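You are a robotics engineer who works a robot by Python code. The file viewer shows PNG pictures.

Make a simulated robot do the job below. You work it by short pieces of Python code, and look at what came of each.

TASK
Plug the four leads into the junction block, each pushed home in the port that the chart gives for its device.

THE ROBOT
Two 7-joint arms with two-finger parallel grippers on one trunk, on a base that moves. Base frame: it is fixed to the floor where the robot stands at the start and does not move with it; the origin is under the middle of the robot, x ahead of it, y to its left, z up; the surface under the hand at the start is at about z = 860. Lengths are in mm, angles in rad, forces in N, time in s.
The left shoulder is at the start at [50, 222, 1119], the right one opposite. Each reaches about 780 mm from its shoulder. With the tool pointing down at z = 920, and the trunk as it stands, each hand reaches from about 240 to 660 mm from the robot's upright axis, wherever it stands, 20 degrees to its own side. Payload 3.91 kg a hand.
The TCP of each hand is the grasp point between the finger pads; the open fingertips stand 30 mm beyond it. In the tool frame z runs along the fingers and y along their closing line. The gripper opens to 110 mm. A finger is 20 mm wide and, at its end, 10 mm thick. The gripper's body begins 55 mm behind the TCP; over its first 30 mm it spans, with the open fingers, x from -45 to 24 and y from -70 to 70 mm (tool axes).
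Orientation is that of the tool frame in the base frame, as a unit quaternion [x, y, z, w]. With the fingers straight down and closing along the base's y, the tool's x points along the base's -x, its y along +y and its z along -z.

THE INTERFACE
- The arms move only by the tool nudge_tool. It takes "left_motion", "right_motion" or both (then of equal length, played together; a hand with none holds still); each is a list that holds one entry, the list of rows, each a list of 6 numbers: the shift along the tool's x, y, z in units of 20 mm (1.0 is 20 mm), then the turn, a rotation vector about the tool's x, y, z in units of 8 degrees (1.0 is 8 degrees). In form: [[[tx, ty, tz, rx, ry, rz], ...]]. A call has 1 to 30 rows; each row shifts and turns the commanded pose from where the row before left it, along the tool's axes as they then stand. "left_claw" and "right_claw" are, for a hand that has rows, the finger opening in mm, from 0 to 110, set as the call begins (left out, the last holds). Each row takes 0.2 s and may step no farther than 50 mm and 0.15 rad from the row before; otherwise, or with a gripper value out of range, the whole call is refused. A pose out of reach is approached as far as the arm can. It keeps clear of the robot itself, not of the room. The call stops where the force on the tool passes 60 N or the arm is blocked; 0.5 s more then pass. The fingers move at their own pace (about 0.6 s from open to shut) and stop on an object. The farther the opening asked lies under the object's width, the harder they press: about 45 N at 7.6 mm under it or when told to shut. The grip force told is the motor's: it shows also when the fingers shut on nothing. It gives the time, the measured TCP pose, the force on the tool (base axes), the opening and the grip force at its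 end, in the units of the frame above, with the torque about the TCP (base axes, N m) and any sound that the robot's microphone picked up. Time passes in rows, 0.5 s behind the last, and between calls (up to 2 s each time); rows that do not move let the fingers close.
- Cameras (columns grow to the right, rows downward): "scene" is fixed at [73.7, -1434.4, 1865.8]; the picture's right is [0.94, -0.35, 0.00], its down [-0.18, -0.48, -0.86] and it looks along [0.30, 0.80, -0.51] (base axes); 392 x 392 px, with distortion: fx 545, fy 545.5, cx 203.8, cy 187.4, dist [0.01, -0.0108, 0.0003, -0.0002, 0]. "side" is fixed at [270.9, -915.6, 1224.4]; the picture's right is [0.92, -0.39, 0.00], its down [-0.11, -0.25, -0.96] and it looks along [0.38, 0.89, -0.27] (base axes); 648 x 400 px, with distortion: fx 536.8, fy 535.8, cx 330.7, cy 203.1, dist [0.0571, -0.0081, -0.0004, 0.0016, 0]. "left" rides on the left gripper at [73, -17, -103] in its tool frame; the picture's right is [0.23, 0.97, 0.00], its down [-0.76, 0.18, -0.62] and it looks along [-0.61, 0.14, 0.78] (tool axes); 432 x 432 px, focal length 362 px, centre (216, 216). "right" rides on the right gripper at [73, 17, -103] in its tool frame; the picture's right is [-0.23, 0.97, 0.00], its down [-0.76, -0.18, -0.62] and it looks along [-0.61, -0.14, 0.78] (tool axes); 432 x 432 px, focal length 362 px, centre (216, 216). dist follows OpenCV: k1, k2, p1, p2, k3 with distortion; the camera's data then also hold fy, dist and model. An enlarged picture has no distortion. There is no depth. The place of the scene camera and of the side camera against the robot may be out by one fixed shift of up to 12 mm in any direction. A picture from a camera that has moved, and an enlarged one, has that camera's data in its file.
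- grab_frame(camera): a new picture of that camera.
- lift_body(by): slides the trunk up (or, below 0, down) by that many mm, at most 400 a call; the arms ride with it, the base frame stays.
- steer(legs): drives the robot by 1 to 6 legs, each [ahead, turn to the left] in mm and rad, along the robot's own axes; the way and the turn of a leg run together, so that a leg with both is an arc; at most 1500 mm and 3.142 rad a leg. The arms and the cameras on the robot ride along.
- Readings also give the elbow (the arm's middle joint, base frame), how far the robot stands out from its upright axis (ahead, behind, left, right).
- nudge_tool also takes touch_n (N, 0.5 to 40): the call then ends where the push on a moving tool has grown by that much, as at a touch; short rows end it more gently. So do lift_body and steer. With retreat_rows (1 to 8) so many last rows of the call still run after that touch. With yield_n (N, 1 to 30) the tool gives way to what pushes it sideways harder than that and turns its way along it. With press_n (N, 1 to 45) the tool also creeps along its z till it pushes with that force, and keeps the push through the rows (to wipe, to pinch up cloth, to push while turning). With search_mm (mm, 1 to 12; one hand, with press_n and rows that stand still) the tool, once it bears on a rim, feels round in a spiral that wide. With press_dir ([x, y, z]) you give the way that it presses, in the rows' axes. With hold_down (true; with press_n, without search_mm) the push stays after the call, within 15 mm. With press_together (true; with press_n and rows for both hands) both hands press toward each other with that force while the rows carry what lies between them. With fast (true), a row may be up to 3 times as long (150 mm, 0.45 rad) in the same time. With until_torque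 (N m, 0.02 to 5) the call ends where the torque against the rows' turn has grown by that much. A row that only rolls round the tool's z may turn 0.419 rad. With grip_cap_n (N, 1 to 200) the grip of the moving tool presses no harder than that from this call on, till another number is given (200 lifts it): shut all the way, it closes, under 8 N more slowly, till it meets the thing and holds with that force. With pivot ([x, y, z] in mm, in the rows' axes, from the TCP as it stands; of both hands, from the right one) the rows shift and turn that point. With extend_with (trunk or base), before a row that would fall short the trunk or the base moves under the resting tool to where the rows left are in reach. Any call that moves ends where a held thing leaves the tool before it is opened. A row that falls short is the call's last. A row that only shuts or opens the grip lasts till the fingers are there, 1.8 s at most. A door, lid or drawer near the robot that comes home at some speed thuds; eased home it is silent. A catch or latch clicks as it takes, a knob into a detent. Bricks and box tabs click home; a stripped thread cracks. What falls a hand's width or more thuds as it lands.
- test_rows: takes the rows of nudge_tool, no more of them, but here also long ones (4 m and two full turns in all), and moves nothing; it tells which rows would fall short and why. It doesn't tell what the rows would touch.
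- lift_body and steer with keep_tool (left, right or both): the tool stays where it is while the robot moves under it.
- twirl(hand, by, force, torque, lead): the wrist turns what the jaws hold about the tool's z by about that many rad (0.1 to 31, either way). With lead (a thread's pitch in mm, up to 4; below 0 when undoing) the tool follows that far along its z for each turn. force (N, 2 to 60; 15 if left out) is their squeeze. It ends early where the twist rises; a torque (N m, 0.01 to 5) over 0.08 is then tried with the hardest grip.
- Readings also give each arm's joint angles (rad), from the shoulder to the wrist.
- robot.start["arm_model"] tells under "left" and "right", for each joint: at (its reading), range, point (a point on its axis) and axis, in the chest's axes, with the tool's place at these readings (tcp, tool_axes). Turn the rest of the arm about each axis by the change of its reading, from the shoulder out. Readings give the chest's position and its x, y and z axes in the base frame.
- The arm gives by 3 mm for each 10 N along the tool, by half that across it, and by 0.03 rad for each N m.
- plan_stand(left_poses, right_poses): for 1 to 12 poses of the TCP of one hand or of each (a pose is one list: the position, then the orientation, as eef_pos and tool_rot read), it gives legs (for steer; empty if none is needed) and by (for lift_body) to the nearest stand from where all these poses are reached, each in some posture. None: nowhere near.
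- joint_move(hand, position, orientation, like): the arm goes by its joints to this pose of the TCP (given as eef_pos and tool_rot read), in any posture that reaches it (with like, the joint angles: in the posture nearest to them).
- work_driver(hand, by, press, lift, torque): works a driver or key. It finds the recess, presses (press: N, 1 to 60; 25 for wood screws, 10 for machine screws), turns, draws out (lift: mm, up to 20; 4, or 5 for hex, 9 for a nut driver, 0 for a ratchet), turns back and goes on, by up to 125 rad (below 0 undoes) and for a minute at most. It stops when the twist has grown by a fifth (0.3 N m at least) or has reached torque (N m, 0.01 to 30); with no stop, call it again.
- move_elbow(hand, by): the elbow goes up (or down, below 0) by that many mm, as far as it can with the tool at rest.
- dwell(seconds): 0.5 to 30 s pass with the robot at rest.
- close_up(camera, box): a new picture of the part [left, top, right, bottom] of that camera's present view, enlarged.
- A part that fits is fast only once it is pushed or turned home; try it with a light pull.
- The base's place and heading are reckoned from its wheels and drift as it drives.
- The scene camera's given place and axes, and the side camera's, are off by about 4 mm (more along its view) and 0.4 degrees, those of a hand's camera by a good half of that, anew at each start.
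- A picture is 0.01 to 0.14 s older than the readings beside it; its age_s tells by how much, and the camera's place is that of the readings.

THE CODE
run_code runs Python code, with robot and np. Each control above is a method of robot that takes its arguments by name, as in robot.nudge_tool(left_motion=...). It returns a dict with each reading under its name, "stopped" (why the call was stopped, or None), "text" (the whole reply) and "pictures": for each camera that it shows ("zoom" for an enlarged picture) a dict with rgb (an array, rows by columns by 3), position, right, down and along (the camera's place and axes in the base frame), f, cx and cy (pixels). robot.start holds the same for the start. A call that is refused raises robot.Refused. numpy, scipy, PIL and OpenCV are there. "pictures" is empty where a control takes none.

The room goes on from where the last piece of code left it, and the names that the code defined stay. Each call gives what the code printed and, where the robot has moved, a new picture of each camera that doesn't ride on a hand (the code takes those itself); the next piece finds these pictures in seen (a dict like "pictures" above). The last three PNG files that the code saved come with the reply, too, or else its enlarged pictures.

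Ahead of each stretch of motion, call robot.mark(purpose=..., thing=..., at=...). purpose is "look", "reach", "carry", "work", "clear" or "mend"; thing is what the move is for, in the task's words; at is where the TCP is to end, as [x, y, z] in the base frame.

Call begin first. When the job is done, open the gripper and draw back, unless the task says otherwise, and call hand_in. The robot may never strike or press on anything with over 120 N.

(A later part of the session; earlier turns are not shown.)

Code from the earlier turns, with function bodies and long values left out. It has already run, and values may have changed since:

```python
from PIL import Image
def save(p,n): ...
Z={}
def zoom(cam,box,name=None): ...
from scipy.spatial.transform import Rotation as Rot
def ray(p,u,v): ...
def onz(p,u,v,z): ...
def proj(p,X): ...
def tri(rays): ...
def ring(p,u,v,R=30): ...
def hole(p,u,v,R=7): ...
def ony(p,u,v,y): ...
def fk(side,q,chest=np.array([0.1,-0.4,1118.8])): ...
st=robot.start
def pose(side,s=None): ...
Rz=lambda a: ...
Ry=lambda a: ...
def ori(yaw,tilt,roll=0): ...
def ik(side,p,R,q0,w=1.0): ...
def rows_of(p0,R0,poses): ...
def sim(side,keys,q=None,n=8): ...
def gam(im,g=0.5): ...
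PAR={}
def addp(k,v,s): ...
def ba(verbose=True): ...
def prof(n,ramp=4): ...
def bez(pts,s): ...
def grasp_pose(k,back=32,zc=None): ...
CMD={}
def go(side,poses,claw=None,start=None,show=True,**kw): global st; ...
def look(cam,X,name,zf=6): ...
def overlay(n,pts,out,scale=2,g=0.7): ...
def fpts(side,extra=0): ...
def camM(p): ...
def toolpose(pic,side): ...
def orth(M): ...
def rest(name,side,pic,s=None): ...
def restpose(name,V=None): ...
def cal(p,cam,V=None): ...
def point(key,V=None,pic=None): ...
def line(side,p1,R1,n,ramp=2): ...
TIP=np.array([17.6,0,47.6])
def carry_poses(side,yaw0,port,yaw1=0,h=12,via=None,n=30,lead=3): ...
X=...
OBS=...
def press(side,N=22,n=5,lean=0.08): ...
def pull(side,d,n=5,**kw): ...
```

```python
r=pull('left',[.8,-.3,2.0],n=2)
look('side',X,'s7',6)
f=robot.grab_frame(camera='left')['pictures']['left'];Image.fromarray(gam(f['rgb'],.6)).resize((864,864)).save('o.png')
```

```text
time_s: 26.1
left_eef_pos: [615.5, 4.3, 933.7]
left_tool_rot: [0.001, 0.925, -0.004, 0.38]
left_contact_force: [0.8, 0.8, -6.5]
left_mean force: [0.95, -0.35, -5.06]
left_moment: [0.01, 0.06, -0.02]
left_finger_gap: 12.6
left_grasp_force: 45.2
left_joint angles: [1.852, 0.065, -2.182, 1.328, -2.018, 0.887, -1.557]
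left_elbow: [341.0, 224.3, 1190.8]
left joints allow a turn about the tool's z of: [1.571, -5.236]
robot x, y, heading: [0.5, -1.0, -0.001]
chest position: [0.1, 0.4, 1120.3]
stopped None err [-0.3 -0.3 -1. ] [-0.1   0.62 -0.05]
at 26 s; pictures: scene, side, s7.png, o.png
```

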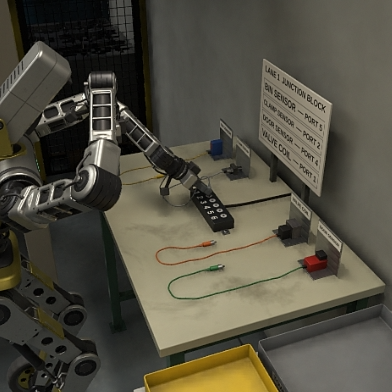

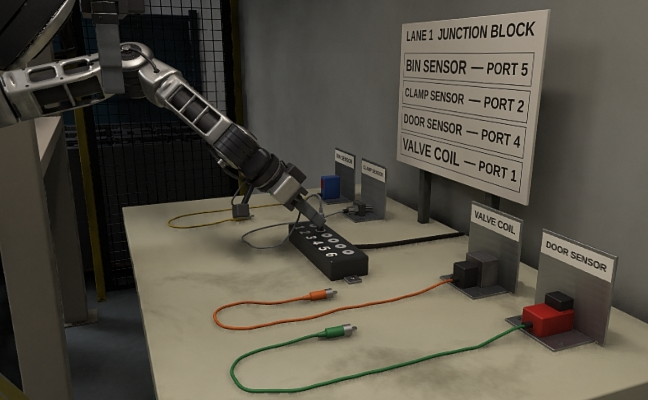

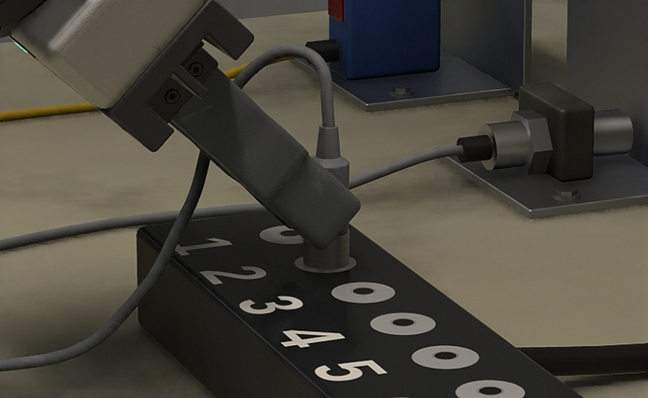

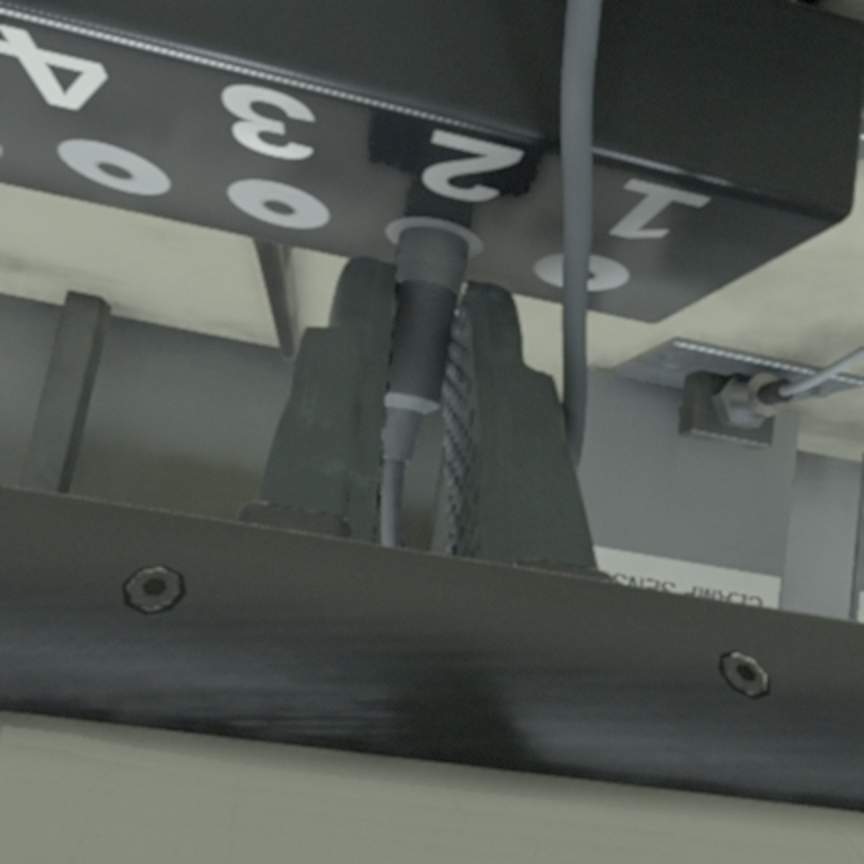

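```python
def release(side,claw=28,dist=70,thing=''):
    p,R=pose(side)
    poses=[(p,R)]*2+[(p-R[:,2]*dist*s,R) for s in prof(7,3)]
    robot.mark(purpose='clear',thing=thing,at=poses[-1][0].tolist())
    r=go(side,poses,start=(p,R),claw=claw);CMD[side]=None;return r
r=release('left',thing='plug of the clamp sensor lead in port 2')
look('side',X,'s8',4);look('scene',X+[-60,40,0],'c1',3)
f=robot.grab_frame(camera='left')['pictures']['left'];Image.fromarray(gam(f['rgb'],.6)[::-1,::-1]).resize((864,864)).save('o.png')
```

```text
time_s: 29.4
left_eef_pos: [565.6, 5.1, 985.4]
left_tool_rot: [0.001, 0.925, -0.004, 0.38]
left_contact_force: [0.3, 0.8, -0.3]
left_moment: [0.01, 0.01, 0.02]
left_finger_gap: 28.4
left_grasp_force: 0.0
left_joint angles: [2.012, 0.138, -2.124, 1.585, -1.979, 1.007, -1.478]
left_elbow: [322.2, 245.4, 1235.4]
left joints allow a turn about the tool's z of: [1.571, -5.061]
robot x, y, heading: [0.5, -1.0, -0.001]
chest position: [-0.4, 0.4, 1120.4]
stopped None err [-0.69  0.23  1.92] [0. 0. 0.]
at 29 s; pictures: scene, side, s8.png, c1.png, o.png
```

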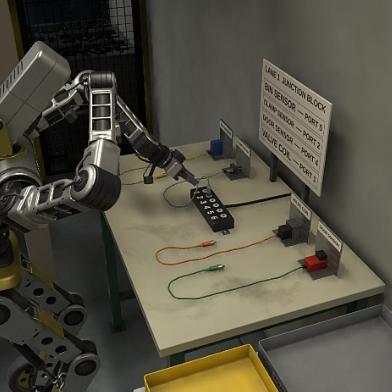

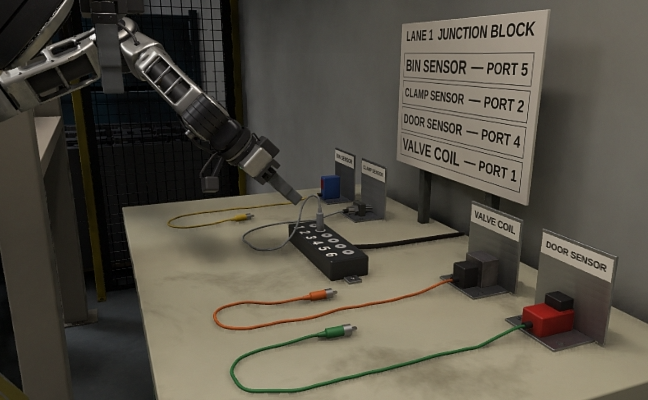

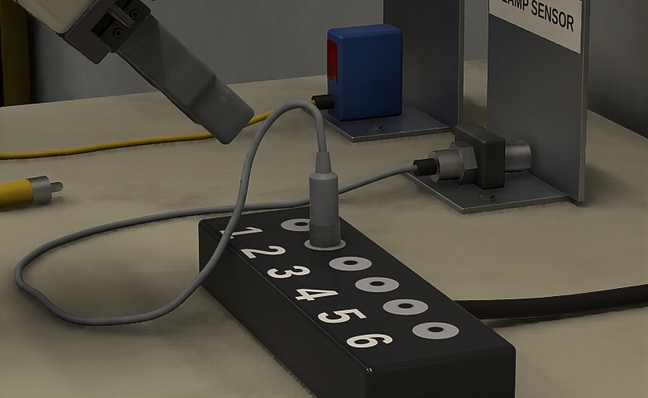

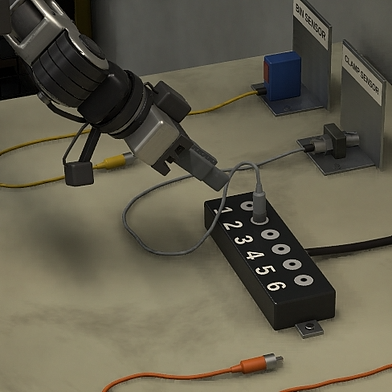

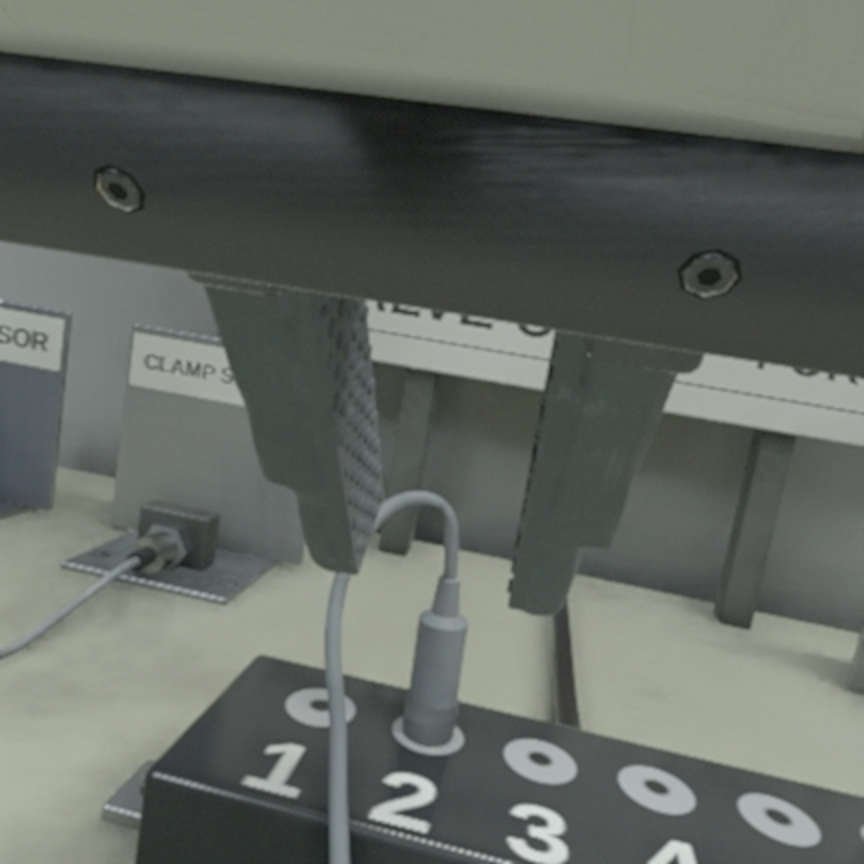

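```python
def reach_poses(side,k,via,tilt0=45,yaw0=0,n=28,lead=2,h=40):
    p0,R0=pose(side);sg=-1 if side=='left' else 1
    g,yaw=grasp_pose(k);pre=g+[0,0,h]
    s=prof(n,3);a=np.r_[np.zeros(lead),prof(n-lead,3)]
    E=Rot.from_matrix(R0@ori(yaw0,tilt0,0).T).as_rotvec()
    return [(bez([p0]+via(p0,pre)+[pre],si),Rot.from_rotvec(E*(1-si)).as_matrix()@ori(yaw0+(yaw-yaw0)*ai,tilt0+(45-tilt0)*ai,sg*180*ai)) for si,ai in zip(s,a)],g,yaw
pl,gy,yawy=reach_poses('left','yel',lambda a,b:[a+[-35,10,40],b+[0,-20,70]])
CMD['left']=None;CMD['right']=None
t=robot.test_rows(left_motion=[rows_of(*pose('left'),pl)])['text'];print(t)
assert t.startswith('every row')
robot.mark(purpose='reach',thing='plug of the bin sensor lead (yellow)',at=pl[-1][0].tolist())
go('left',pl,claw=32)
pr,go_,yawo=reach_poses('right','or',lambda a,b:[b+[-30,0,120]],tilt0=0,lead=0,n=27)
t=robot.test_rows(right_motion=[rows_of(*pose('right'),pr)])['text'];print(t)
assert t.startswith('every row')
robot.mark(purpose='reach',thing='plug of the valve coil lead (orange)',at=go_.tolist())
go('right',pr,claw=32)
c=point(('plug','or',.5));look('right',c,'r1',2.6);look('side',c+[0,0,25],'s9',6)
look('left',point(('plug','yel',.5)),'l10',2.6)
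```

```text
every row is in reach
time_s: 35.3
left_eef_pos: [524.2, 233.1, 930.2]
left_tool_rot: [0.921, 0.054, 0.386, -0.025]
left_contact_force: [0.3, 0.0, -0.6]
left_moment: [-0.03, -0.02, -0.01]
left_finger_gap: 32.4
left_grasp_force: 0.2
left_joint angles: [1.546, 0.963, -1.744, 2.026, -2.47, 1.19, 1.421]
left_elbow: [238.8, 455.1, 1109.3]
left joints allow a turn about the tool's z of: [4.887, -2.269]
robot x, y, heading: [0.5, -1.0, -0.001]
chest position: [0.2, -0.0, 1120.7]
stopped None err [1.47 0.64 1.15] [ 0.31 -0.46  0.07]
every row is in reach
time_s: 41.2
right_eef_pos: [534.9, -209.0, 928.7]
right_tool_rot: [0.924, -0.015, 0.382, 0.007]
right_contact_force: [-0.3, -0.7, -0.2]
right_moment: [0.03, -0.01, 0.01]
right_finger_gap: 31.8
right_grasp_force: 0.1
right_joint angles: [1.684, 0.881, -1.908, 1.974, -2.412, 1.072, 1.433]
right_elbow: [256.4, -437.3, 1134.6]
right joints allow a turn about the tool's z of: [2.443, -4.887]
robot x, y, heading: [0.5, -1.0, -0.001]
chest position: [0.1, -0.0, 1120.8]
stopped None err [ 0.6  -2.42 -0.35] [-0.08  0.08  0.09]
at 41 s; pictures: scene, side, r1.png, s9.png, l10.png
```

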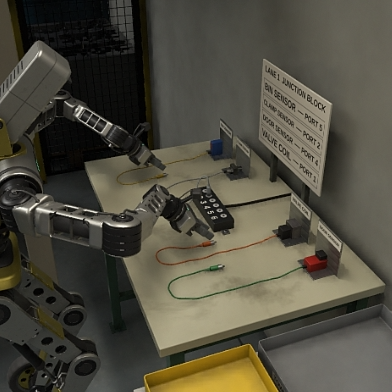

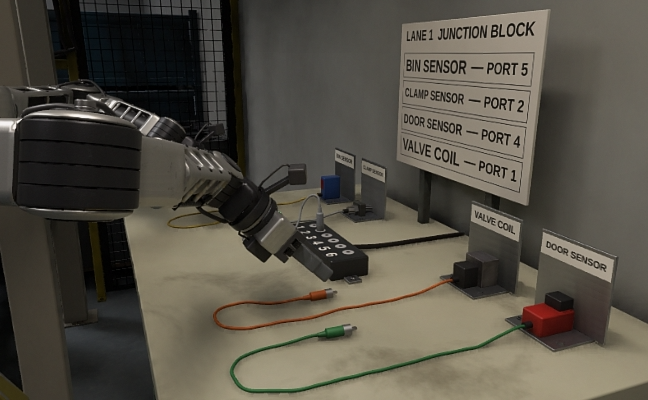

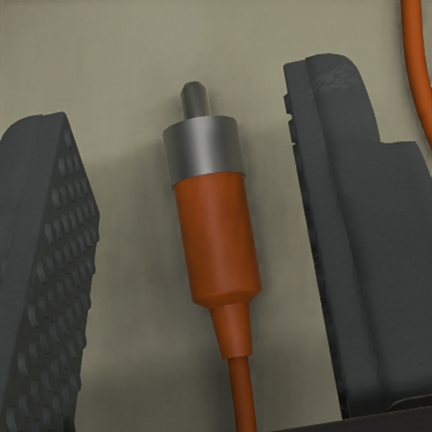

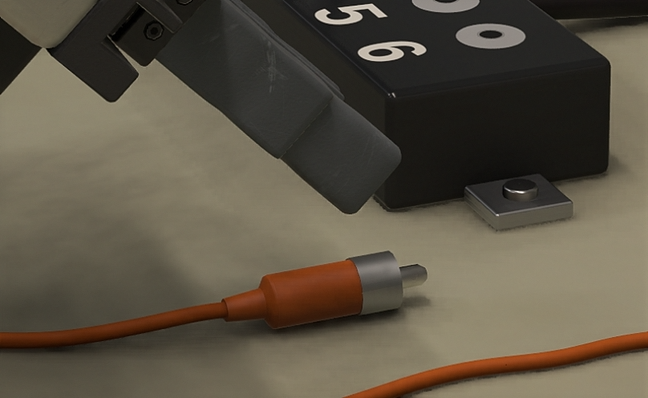

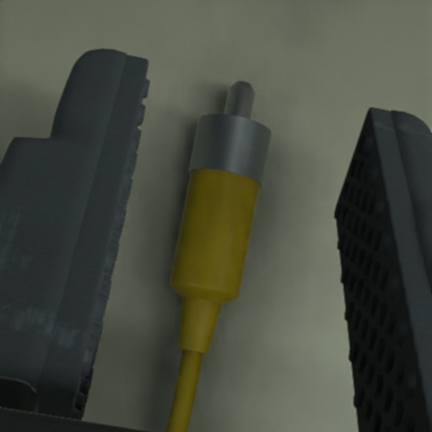

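```python
rest('R1','right',Z['r1']);Z['r1']['rest']=Z['s9']['rest']='R1'
rest('L4','left',Z['l10']);Z['l10']['rest']='L4'
OBS+=[('r1',('plug','or',0),(192,82),2),('r1',('plug','or',1),(237.5,355),1.5),
('r1',('fing','right',1,-1),(65,111.5),1.5),('r1',('fing','right',-1,-1),(100,214),2),('r1',('fing','right',1,1),(283,65),1.5),
('s9',('fing','right',1,1,4),(404,152),3),('s9',('fing','right',-1,1,4),(351,217),3),
('l10',('plug','yel',0),(243,81.5),2),('l10',('plug','yel',1),(193,349),1.5)]
ba()
g,yawo=grasp_pose('or');print(g,yawo,restpose('R1')[0],CMD['right'][0])
```

```text
rest R1 [ 534.9 -209.   928.7] [ 535.92 -207.03  927.68]
rest L4 [524.1 232.9 930.2] [524.88 233.03 929.64]
left [ 2.405  0.362  1.431  0.    -0.003  0.001] +- [0.278 0.585 0.564 0.002 0.002 0.001]
right [-0.483  1.502  2.123 -0.002 -0.001 -0.002] +- [0.276 0.571 0.589 0.002 0.002 0.001]
side [-0.843 -2.142  2.306  0.001  0.002 -0.001] +- [2.45  2.534 3.437 0.002 0.002 0.003]
scene [ 0.08   1.658 -0.757 -0.006  0.006  0.003] +- [2.644 2.682 3.953 0.002 0.002 0.003]
shift [-2.169  2.214  2.22 ] +- [3.043 3.263 3.223]
blk [637.553  36.678 897.08   -0.001  32.013] +- [0.583 0.321 0.617 0.002 0.065]
fing [ 9.79   1.131 29.297] +- [0.068 0.118 0.686]
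geo [868.142  55.762] +- [0.68 0.24]
grey [571.221  79.303  -0.089] +- [0.562 0.37  0.005]
yel [568.888 237.478   0.107] +- [0.622 0.524 0.008]
or [ 580.271 -208.276   -0.036] +- [0.632 0.511 0.008]
green [ 558.984 -322.343   -0.089] +- [0.726 0.819 0.014]
L0 [ 397.709   71.591 1197.67    -0.       0.      -0.001] +- [0.49  0.48  0.498 0.001 0.001 0.001]
R0 [ 288.002 -182.269 1210.529   -0.       0.      -0.   ] +- [0.514 0.505 0.52  0.001 0.001 0.001]
L1 [525.255  84.398 934.117   0.      0.     -0.   ] +- [0.334 0.333 0.39  0.001 0.001 0.001]
L2 [525.118  83.711 890.453  -0.      0.      0.   ] +- [0.334 0.334 0.428 0.001 0.001 0.001]
L3 [617.751   5.141 955.643   0.     -0.      0.   ] +- [0.402 0.331 0.375 0.001 0.001 0.001]
h_grey [18.138 -0.486 46.78   0.781  0.016] +- [0.322 0.321 0.858 0.013 0.022]
R1 [ 535.626 -207.995  927.787    0.       0.       0.   ] +- [0.421 0.424 0.44  0.001 0.001 0.001]
L4 [524.108 232.896 929.931  -0.      0.      0.   ] +- [0.415 0.43  0.525 0.001 0.001 0.001]
rms 0.4355435848165841 []
[ 534.16 -206.64  889.36] -2.03724673481824 [ 535.63 -207.99  927.79] [ 534.3  -206.58  929.05]
at 41 s; pictures: none, as the robot has not moved
```

```python
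def descend_close(side,k,rn,z=889.4):
    g,yaw=grasp_pose(k);g[2]=z
    p,R=restpose(rn);CMD[side]=(p.copy(),R)
    r=go(side,line(side,g,ori(yaw,45,180),8,3),touch_n=4,show=False);print(r[side+'_eef_pos'],r[side+'_contact_force'],r['stopped'])
    if not r['stopped']:
        r=go(side,[CMD[side]],claw=0)
    return yaw
yawo=descend_close('right','or','R1')
c=point(('plug','or',.5));look('right',c,'r2',2.5);look('side',c+[0,0,15],'s10',6)
```

```text
[533.6, -205.9, 890.6] [1.5, -0.3, 0.1] None
time_s: 43.9
right_eef_pos: [533.6, -206.0, 890.5]
right_tool_rot: [0.923, -0.018, 0.383, 0.005]
right_contact_force: [-0.4, -0.2, -0.7]
right_mean force: [-0.11, 0.32, -0.25]
right_moment: [0.0, -0.01, -0.01]
right_finger_gap: 12.6
right_grasp_force: 45.4
right_joint angles: [1.585, 0.862, -1.918, 1.948, -2.525, 1.045, 1.503]
right_elbow: [254.3, -435.5, 1117.2]
right joints allow a turn about the tool's z of: [2.269, -4.887]
robot x, y, heading: [0.5, -1.0, -0.001]
chest position: [0.1, -0.0, 1120.8]
stopped None err [-0.56  0.64  1.1 ] [ 0.26 -0.08 -0.09]
at 44 s; pictures: scene, side, r2.png, s10.png
```

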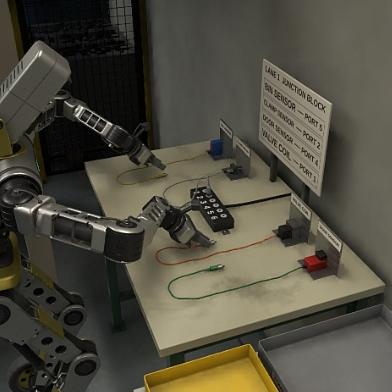

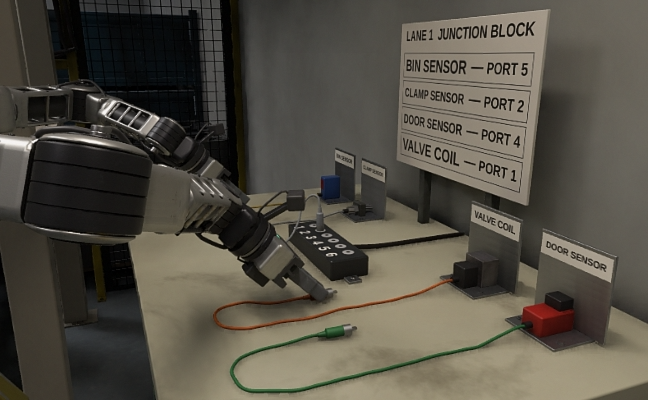

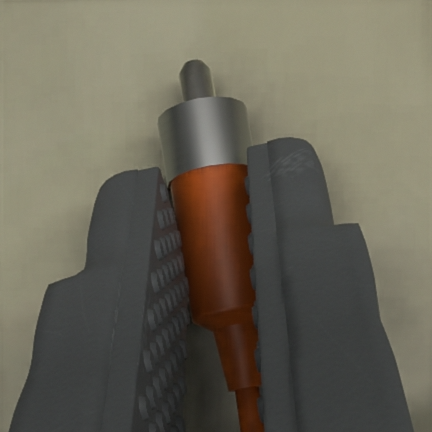

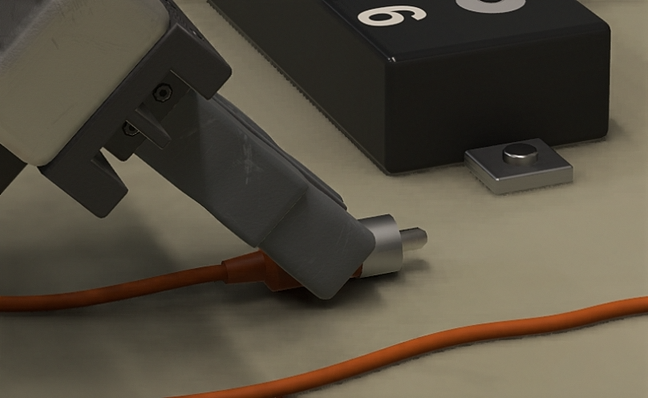

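```python
from scipy.interpolate import CubicSpline, PchipInterpolator
def tip_carry(side,yaw0,port,yaw1,via,h=12,n=30,lead=2,lag=4):
    p0,R0=CMD[side];sg=-1 if side=='left' else 1
    W=np.array([p0+R0@TIP]+list(via)+[point(('port',port))+[0,0,h]],float)
    d=np.r_[0,np.cumsum(np.linalg.norm(np.diff(W,axis=0),axis=1)**.75)];cs=PchipInterpolator(d/d[-1],W)
    s=prof(n,3);a=np.r_[np.zeros(lead),prof(n-lead-lag,2),np.ones(lag)];out=[]
    for si,ai in zip(s,a):
        R=ori(yaw0+(yaw1-yaw0)*ai,45,sg*180*(1-ai));out.append((cs(si)-R@TIP,R))
    return out
TIP=np.array([17.6,0,47.5])
poses=tip_carry('right',yawo,1,-12,[(578,-200,905),(578,-110,965),(595,15,982),(630,43,950)],lead=1,lag=3)
print(np.array([np.r_[p,p+R@TIP] for p,R in poses[::2]]))
rows=rows_of(*CMD['right'],poses);print(np.linalg.norm(np.array(rows)[:,3:],axis=1).max()*np.radians(8))
print(robot.test_rows(right_motion=[rows])['text'])
print(robot.test_rows(right_motion=[rows_of(*CMD['right'],poses[1::2]+[(poses[-1][0]-[0,0,35],poses[-1][1])])])['text'])
q=np.array(st['right_joint angles'])
for p,R in poses: q,e=ik('right',p,R,q)
print(q,e,fk('right',q)[2],fk('left',st['left_joint angles'])[2])
```

```text
[[ 533.96 -206.58  892.14  579.96 -208.22  870.99]
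 [ 532.76 -206.38  909.01  578.72 -205.7   887.72]
 [ 532.67 -203.    930.23  578.   -198.59  908.04]
 [ 533.98 -189.47  951.41  578.   -181.72  927.58]
 [ 535.88 -165.88  972.01  578.   -155.41  945.89]
 [ 538.27 -138.17  988.9   578.   -125.82  960.  ]
 [ 541.27 -110.89  999.79  578.23  -97.61  967.8 ]
 [ 546.41  -78.29 1008.85  580.39  -65.12  973.67]
 [ 553.51  -43.33 1016.6   584.45  -31.34  978.32]
 [ 561.98  -11.45 1022.31  589.99   -1.66  981.25]
 [ 571.8    12.26 1024.78  597.15   18.93  981.44]
 [ 591.66   32.43 1014.05  614.76   35.24  969.06]
 [ 608.5    44.59  996.16  629.9    43.    950.27]
 [ 614.86   46.42  975.97  635.54   42.02  929.94]
 [ 616.83   42.2   958.12  637.51   37.81  912.09]]
0.12381715018607387
every row is in reach
every row is in reach
[ 1.85 -0.17 -2.16  1.07 -1.85  1.08 -1.51] 9.581333936277996e-05 [[  50.1  -158.2  1118.8 ]
 [  50.1  -222.6  1118.8 ]
 [ 134.86 -207.48 1142.65]
 [ 332.73 -155.76 1186.87]
 [ 392.79  -87.25 1162.62]
 [ 485.45   69.   1089.46]
 [ 523.49   60.89 1050.57]] [[  50.1   157.4  1118.8 ]
 [  50.1   221.8  1118.8 ]
 [ 101.02  295.08 1117.63]
 [ 236.1   454.89 1111.04]
 [ 296.87  384.92 1093.8 ]
 [ 389.18  215.29 1061.18]
 [ 428.2   220.36 1022.75]]
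at 44 s; pictures: scene, side
```

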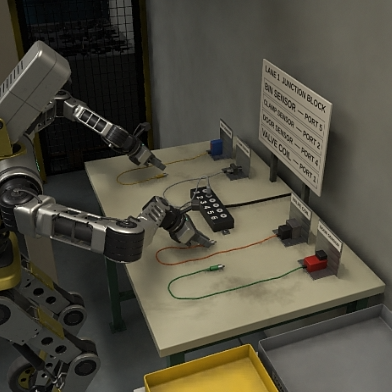

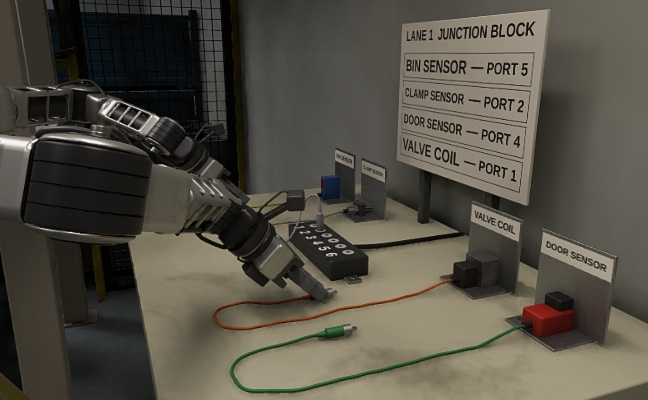

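```python
robot.mark(purpose='carry',thing='plug of the valve coil lead (orange) to port 1',at=poses[-1][0].tolist())
r=go('right',poses)
X=point(('port',1))+[0,0,20]
look('side',X,'s11',6);look('right',X,'r3',2.5);look('scene',X+[-40,-60,0],'c1',3)
```

```text
time_s: 50.2
right_eef_pos: [615.8, 41.4, 956.5]
right_tool_rot: [0.097, 0.917, -0.037, 0.385]
right_contact_force: [0.0, 0.9, 1.2]
right_moment: [-0.01, -0.01, 0.0]
right_finger_gap: 12.6
right_grasp_force: 44.8
right_joint angles: [1.838, -0.157, -2.133, 1.08, -1.885, 1.094, -1.499]
right_elbow: [333.4, -158.8, 1184.8]
right joints allow a turn about the tool's z of: [4.887, -1.396]
robot x, y, heading: [0.5, -1.0, -0.001]
chest position: [0.4, 0.5, 1118.4]
stopped None err [-1.07  0.33  1.39] [ 0.28 -0.58  0.09]
at 50 s; pictures: scene, side, s11.png, r3.png, c1.png
```

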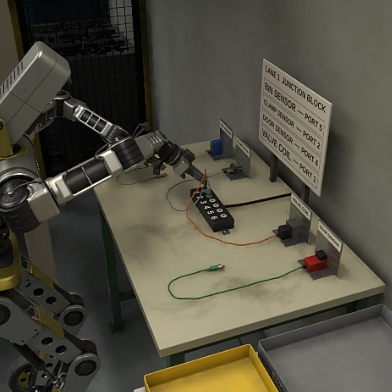

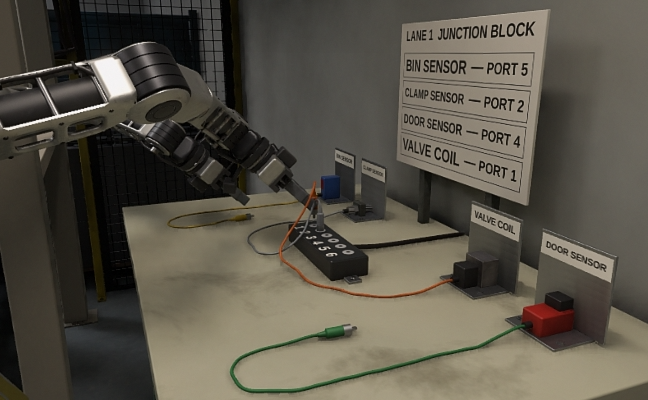

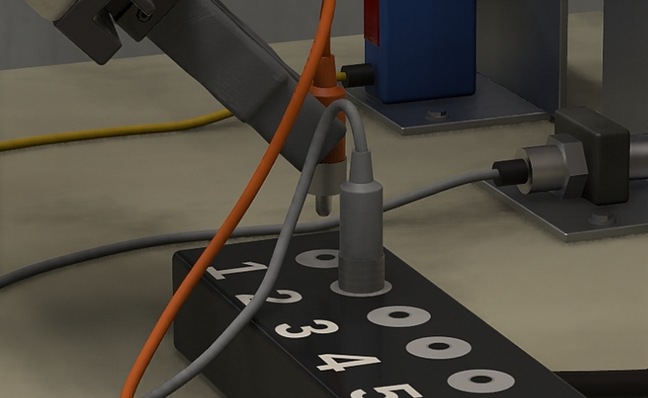

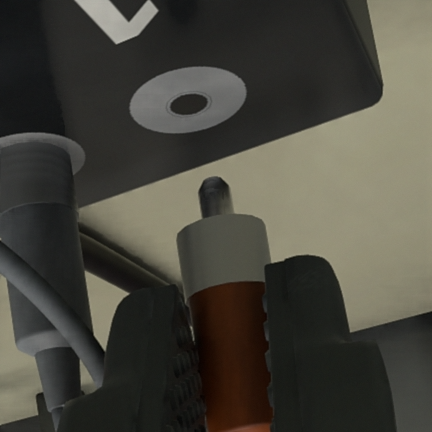

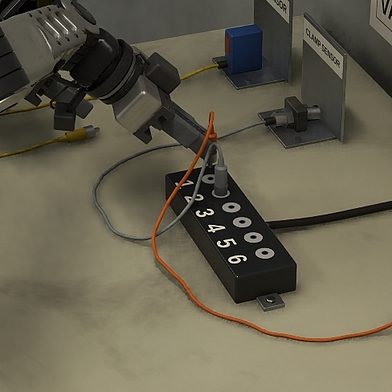

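```python
rest('R2','right',Z['r3']);Z['r3']['rest']=Z['s11']['rest']='R2'
addp('h_or',[17.6,0,47.6,np.pi/4,0],[2,.7,2,.1,.03])
OBS+=[('r3',('port',1),(188.5,103.5),1),('r3',('held','h_or',0),(213,179.5),2),
('s11',('held','h_or',0),(323.5,216),1.2),('s11',('held','h_or',56),(325,52),2.5),('s11',('port',1),hole(Z['s11'],325,257,5)[:2],.7)]
ba(False)
tip=point(('held','h_or',0),None,Z['r3']);tail=point(('held','h_or',56),None,Z['r3']);print(tip-point(('port',1)),tail-tip,PAR['h_or'][2])
```

```text
rest R2 [615.8  41.4 956.5] [614.79  41.11 957.59]
rms 0.4364813864170893 []
[ 0.07  1.71 14.17] [ 0.83 -0.22 55.99] [17.95  0.46 48.12  0.76 -0.01]
at 50 s; pictures: none, as the robot has not moved
```

```python
def lower_in(side,port,tip,thing):
    p,R=CMD[side];d=point(('port',port))-tip
    p1=p+[d[0],d[1],d[2]+7];p2=p+d+[0,0,-9.5]
    robot.mark(purpose='work',thing=thing,at=p2.tolist())
    z0=pose(side)[0][2]
    poses=[(p+(p1-p)*.4,R),(p1,R)]+[(p1+(p2-p1)*s,R) for s in np.linspace(0,1,8)[1:]]
    r=go(side,poses,touch_n=8);print('pin depth',z0-pose(side)[0][2]+d[2]);return r
r=lower_in('right',1,tip,'push the valve coil plug home in port 1')
look('side',X,'s12',6);look('right',X,'r4',2.5)
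```

```text
time_s: 52.8
right_eef_pos: [615.8, 39.0, 938.9]
right_tool_rot: [0.097, 0.918, -0.038, 0.384]
right_contact_force: [-0.7, 0.5, 2.1]
right_moment: [0.03, -0.02, 0.02]
right_finger_gap: 12.6
right_grasp_force: 44.4
right_joint angles: [1.803, -0.161, -2.155, 1.075, -1.915, 1.073, -1.473]
right_elbow: [335.3, -157.4, 1173.7]
right joints allow a turn about the tool's z of: [4.887, -1.571]
robot x, y, heading: [0.5, -1.0, -0.001]
chest position: [0.3, 0.4, 1118.3]
stopped in row 9 (right hand): the force on the tool changed by as much as was asked; the commanded pose now lies on the row's line, as far along as the tool got
stopped stopped in row 9 (right hand): the force on the tool changed by as much as was asked; the commanded pose now lies on the row's line, as far along as the tool got err [-1.   -0.36  7.46] [ 0.19 -0.42  0.05]
pin depth 3.428059926135006
at 53 s; pictures: scene, side, s12.png, r4.png
```

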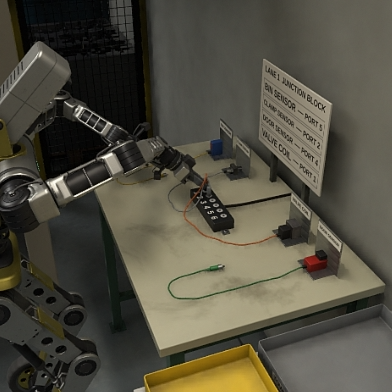

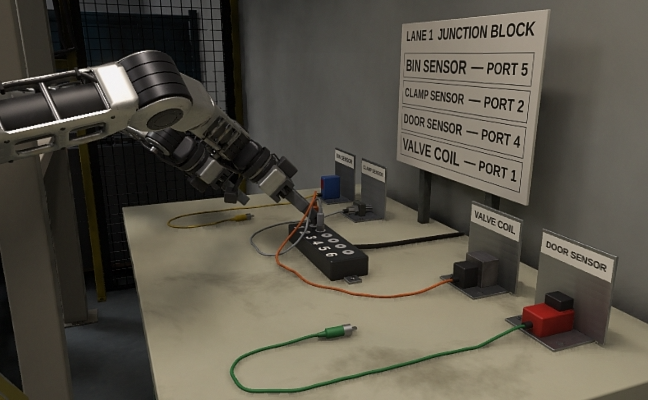

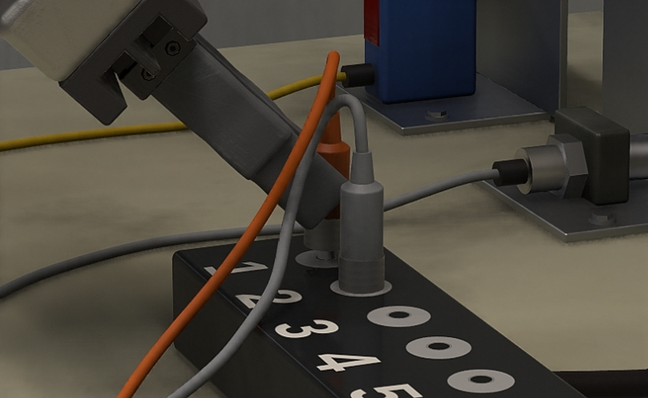

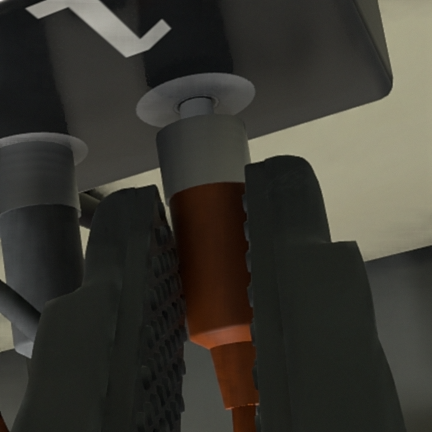

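```python
r=press('right',lean=0.0,n=6)
look('side',X,'s13',6);look('right',X,'r5',2.5)
```

```text
time_s: 54.2
right_eef_pos: [616.9, 41.3, 932.5]
right_tool_rot: [0.097, 0.914, -0.038, 0.393]
right_contact_force: [-5.6, 0.2, 20.8]
right_mean force: [-2.3, 0.81, 12.85]
right_moment: [-0.13, -0.34, -0.04]
right_finger_gap: 12.6
right_grasp_force: 45.2
right_joint angles: [1.789, -0.168, -2.169, 1.073, -1.944, 1.065, -1.445]
right_elbow: [334.7, -158.6, 1170.8]
right joints allow a turn about the tool's z of: [4.887, -1.571]
robot x, y, heading: [0.5, -1.0, -0.001]
chest position: [-2.7, 0.6, 1119.1]
heard: snap
stopped None err [ 1.1  2.3 -6.4] [-0.12 -1.12 -0.01]
at 54 s; pictures: scene, side, s13.png, r5.png
```

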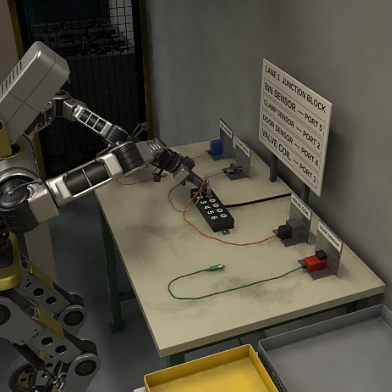

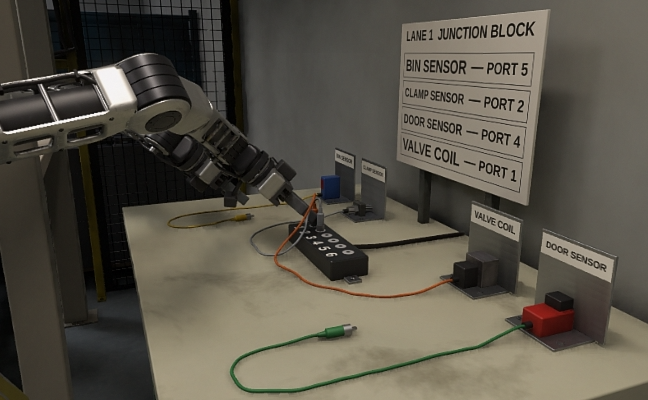

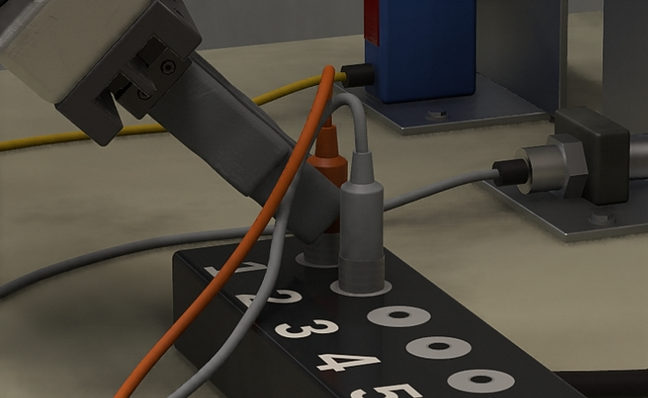

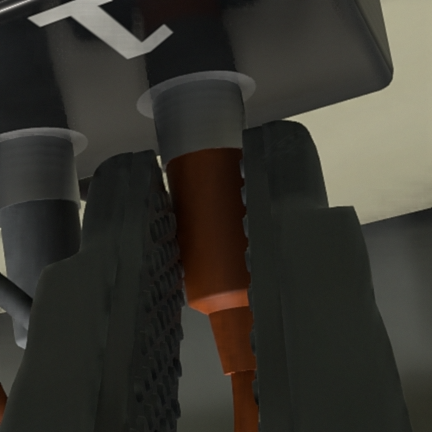

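```python
robot.mark(purpose='work',thing='light pull on the valve coil plug in port 1',at=(pose('right')[0]+[0,0,1]).tolist())
r=pull('right',[-.3,0,13.5],n=7)
look('side',X,'s14',6);look('right',X,'r6',2.5)
```

```text
time_s: 56.1
right_eef_pos: [615.6, 41.2, 934.0]
right_tool_rot: [0.097, 0.918, -0.038, 0.383]
right_contact_force: [-1.0, 1.7, 1.7]
right_mean force: [-0.84, 3.17, 1.44]
right_moment: [0.06, -0.08, 0.07]
right_finger_gap: 12.6
right_grasp_force: 45.0
right_joint angles: [1.758, -0.145, -2.098, 1.066, -1.977, 1.107, -1.485]
right_elbow: [336.6, -161.4, 1167.4]
right joints allow a turn about the tool's z of: [4.887, -1.571]
robot x, y, heading: [0.5, -1.0, -0.001]
chest position: [1.5, -0.5, 1118.4]
stopped None err [ -1.   -0.1 -12. ] [0.13 1.23 0.  ]
at 56 s; pictures: scene, side, s14.png, r6.png
```

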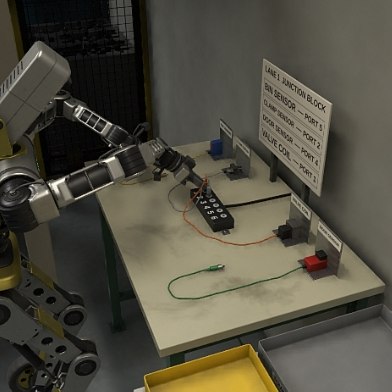

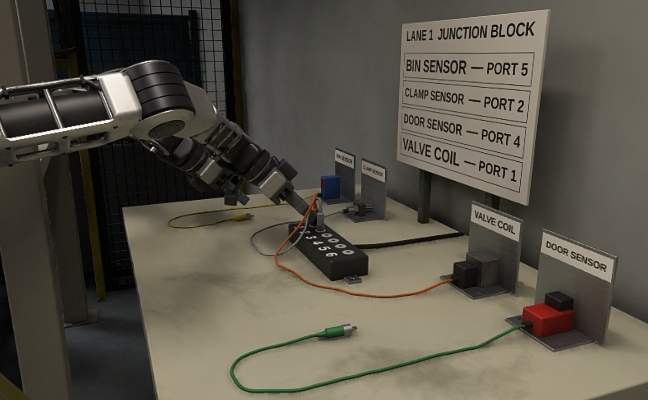

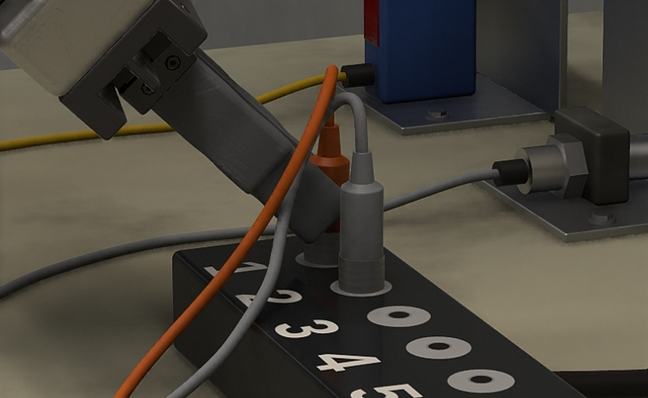

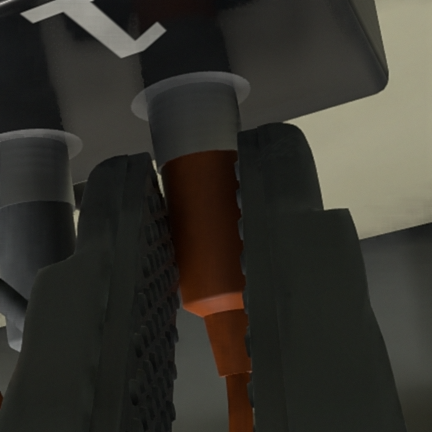

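```python
r=pull('right',[-.2,.9,2.6],n=2)
look('right',X,'r6',2.5)
if r['right_mean force'][2]<-2:
    r=release('right',claw=20,dist=85,thing='plug of the valve coil lead in port 1')
    look('side',X+[-20,-30,0],'s15',3.5)
    f=robot.grab_frame(camera='right')['pictures']['right'];Z['r7']=f;Image.fromarray(gam(f['rgb'],.6)[::-1,::-1]).resize((864,864)).save('o.png')
```

```text
time_s: 57.0
right_eef_pos: [615.9, 41.3, 934.1]
right_tool_rot: [0.1, 0.919, -0.039, 0.381]
right_contact_force: [0.4, 1.3, -4.3]
right_mean force: [0.19, 1.18, -3.3]
right_moment: [0.02, 0.08, 0.02]
right_finger_gap: 12.6
right_grasp_force: 45.2
right_joint angles: [1.758, -0.147, -2.094, 1.061, -1.97, 1.112, -1.492]
right_elbow: [336.6, -161.4, 1167.4]
right joints allow a turn about the tool's z of: [4.887, -1.571]
robot x, y, heading: [0.5, -1.0, -0.001]
chest position: [0.7, -0.1, 1119.2]
stopped None err [ 0.5 -0.8 -2.5] [ 0.05  0.25 -0.36]
time_s: 59.8
right_eef_pos: [556.8, 52.7, 995.8]
right_tool_rot: [0.098, 0.918, -0.039, 0.382]
right_contact_force: [-0.9, -1.7, 0.3]
right_moment: [0.02, 0.0, 0.01]
right_finger_gap: 20.6
right_grasp_force: 0.1
right_joint angles: [1.939, -0.094, -2.009, 1.347, -1.911, 1.271, -1.379]
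right_elbow: [327.5, -174.2, 1219.5]
right joints allow a turn about the tool's z of: [4.887, -1.571]
robot x, y, heading: [0.5, -1.0, -0.001]
chest position: [0.3, -0.2, 1119.3]
stopped None err [-0.31 -1.15  1.6 ] [-0.1  -0.14  0.2 ]
at 60 s; pictures: scene, side, r6.png, s15.png, o.png
```

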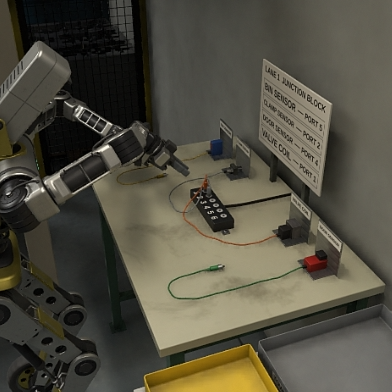

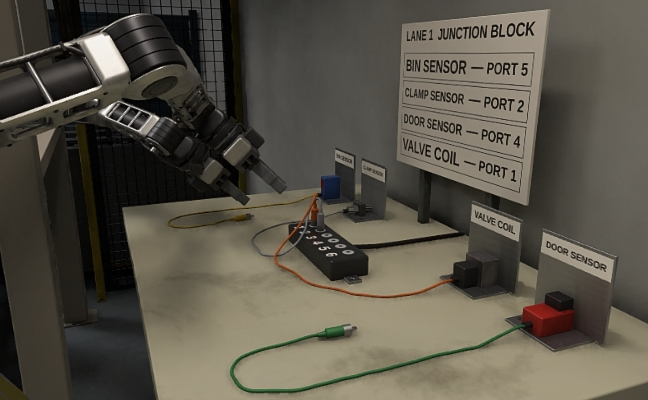

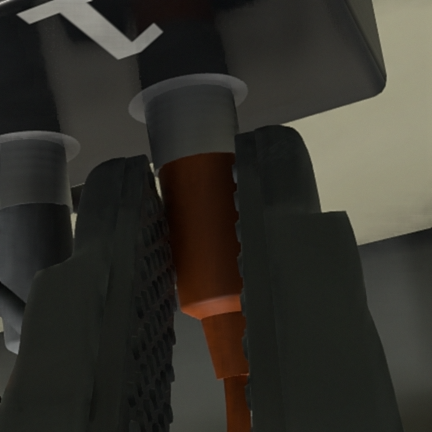

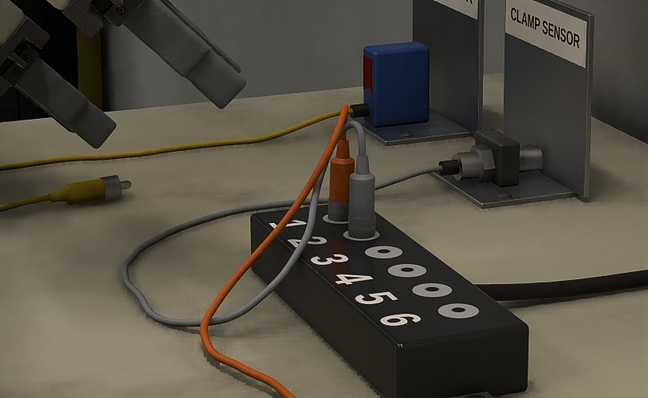

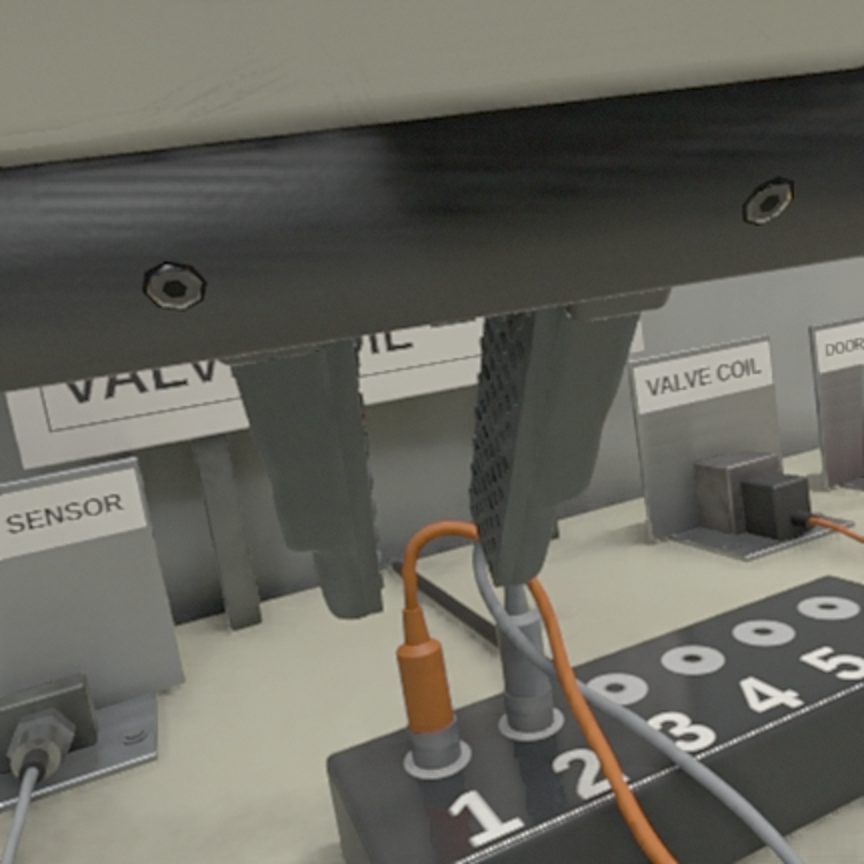

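```python
pr,gg,yawg=reach_poses('right','green',lambda a,b:[a+[-25,-110,15],b+[0,30,75]],yaw0=-12,lead=2,n=29)
t=robot.test_rows(right_motion=[rows_of(*pose('right'),pr)])['text'];print(t)
assert t.startswith('every row')
robot.mark(purpose='reach',thing='plug of the door sensor lead (green)',at=gg.tolist())
go('right',pr,claw=32)
c=point(('plug','green',.5));look('right',c,'r8',2.6);look('side',c+[0,0,25],'s16',6)
```

```text
every row is in reach
time_s: 66.1
right_eef_pos: [513.3, -317.1, 930.4]
right_tool_rot: [0.924, -0.042, 0.38, 0.019]
right_contact_force: [0.1, -0.4, 0.0]
right_moment: [-0.01, -0.02, -0.02]
right_finger_gap: 32.6
right_grasp_force: 0.0
right_joint angles: [1.58, 1.225, -1.77, 2.023, -2.374, 0.981, 1.176]
right_elbow: [169.6, -498.5, 1117.1]
right joints allow a turn about the tool's z of: [1.92, -4.363]
robot x, y, heading: [0.5, -1.0, -0.001]
chest position: [0.3, -0.2, 1119.2]
stopped None err [0.46 1.18 1.11] [-0.16  0.3  -0.19]
at 66 s; pictures: scene, side, r8.png, s16.png
```

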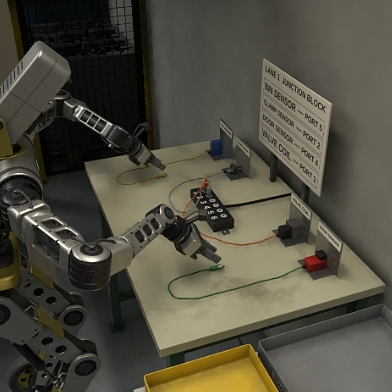

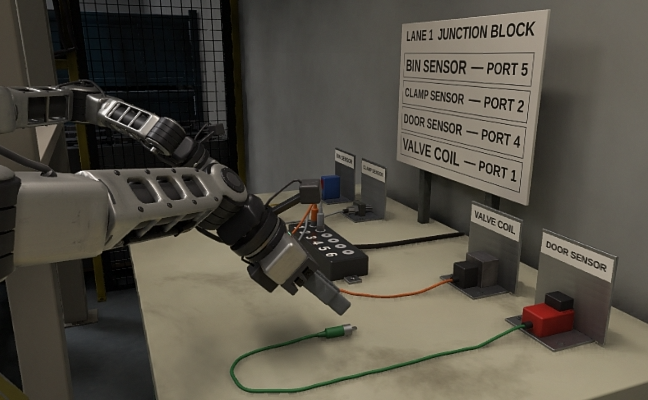

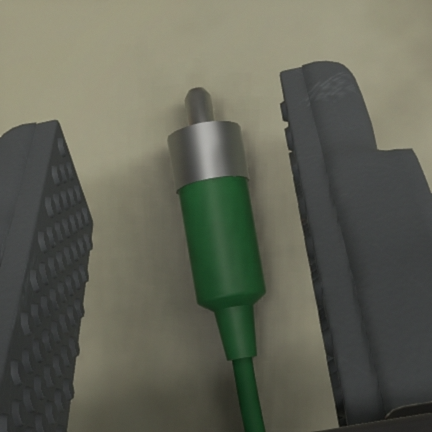

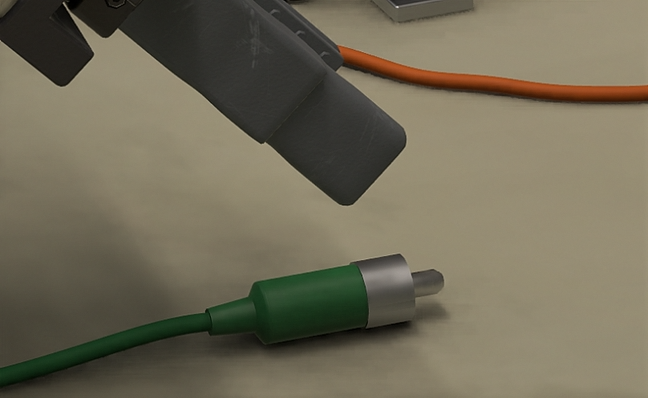

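```python
rest('R3','right',Z['r8']);Z['r8']['rest']=Z['s16']['rest']='R3'
OBS+=[('r8',('plug','green',0),(196.5,88),2),('r8',('plug','green',1),(241.5,357),1.5),
('s16',('fing','right',1,1,4),(409,136),3),('s16',('fing','right',-1,1,4),(347,208),3)]
ba(False)
print(grasp_pose('green'),restpose('R3')[0])
assert np.linalg.norm(grasp_pose('green')[0][:2]-gg[:2])<3
yawg=descend_close('right','green','R3',889.2)
c=point(('plug','green',.5));look('right',c,'r9',2.5);look('side',c+[0,0,15],'s17',6)
```

```text
rest R3 [ 513.3 -317.1  930.4] [ 512.94 -317.99  931.4 ]
rms 0.4550003901994718 []
(array([ 512.65, -318.2 ,  889.38]), np.float64(-5.281083122933054)) [ 513.45 -317.71  930.68]
[511.9, -318.2, 888.9] [-0.5, -0.8, -0.7] None
time_s: 69.1
right_eef_pos: [511.8, -318.3, 888.8]
right_tool_rot: [0.922, -0.041, 0.384, 0.016]
right_contact_force: [0.1, 0.4, -0.5]
right_mean force: [0.02, 0.12, 0.21]
right_moment: [0.01, 0.02, 0.0]
right_finger_gap: 12.3
right_grasp_force: 44.6
right_joint angles: [1.51, 1.203, -1.836, 1.988, -2.513, 0.899, 1.285]
right_elbow: [177.6, -493.7, 1104.9]
right joints allow a turn about the tool's z of: [1.92, -4.538]
robot x, y, heading: [0.5, -1.0, -0.001]
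chest position: [-0.1, 0.3, 1117.6]
stopped None err [-0.85 -0.1  -0.4 ] [ 0.09 -0.23  0.24]
at 69 s; pictures: scene, side, r9.png, s17.png
```

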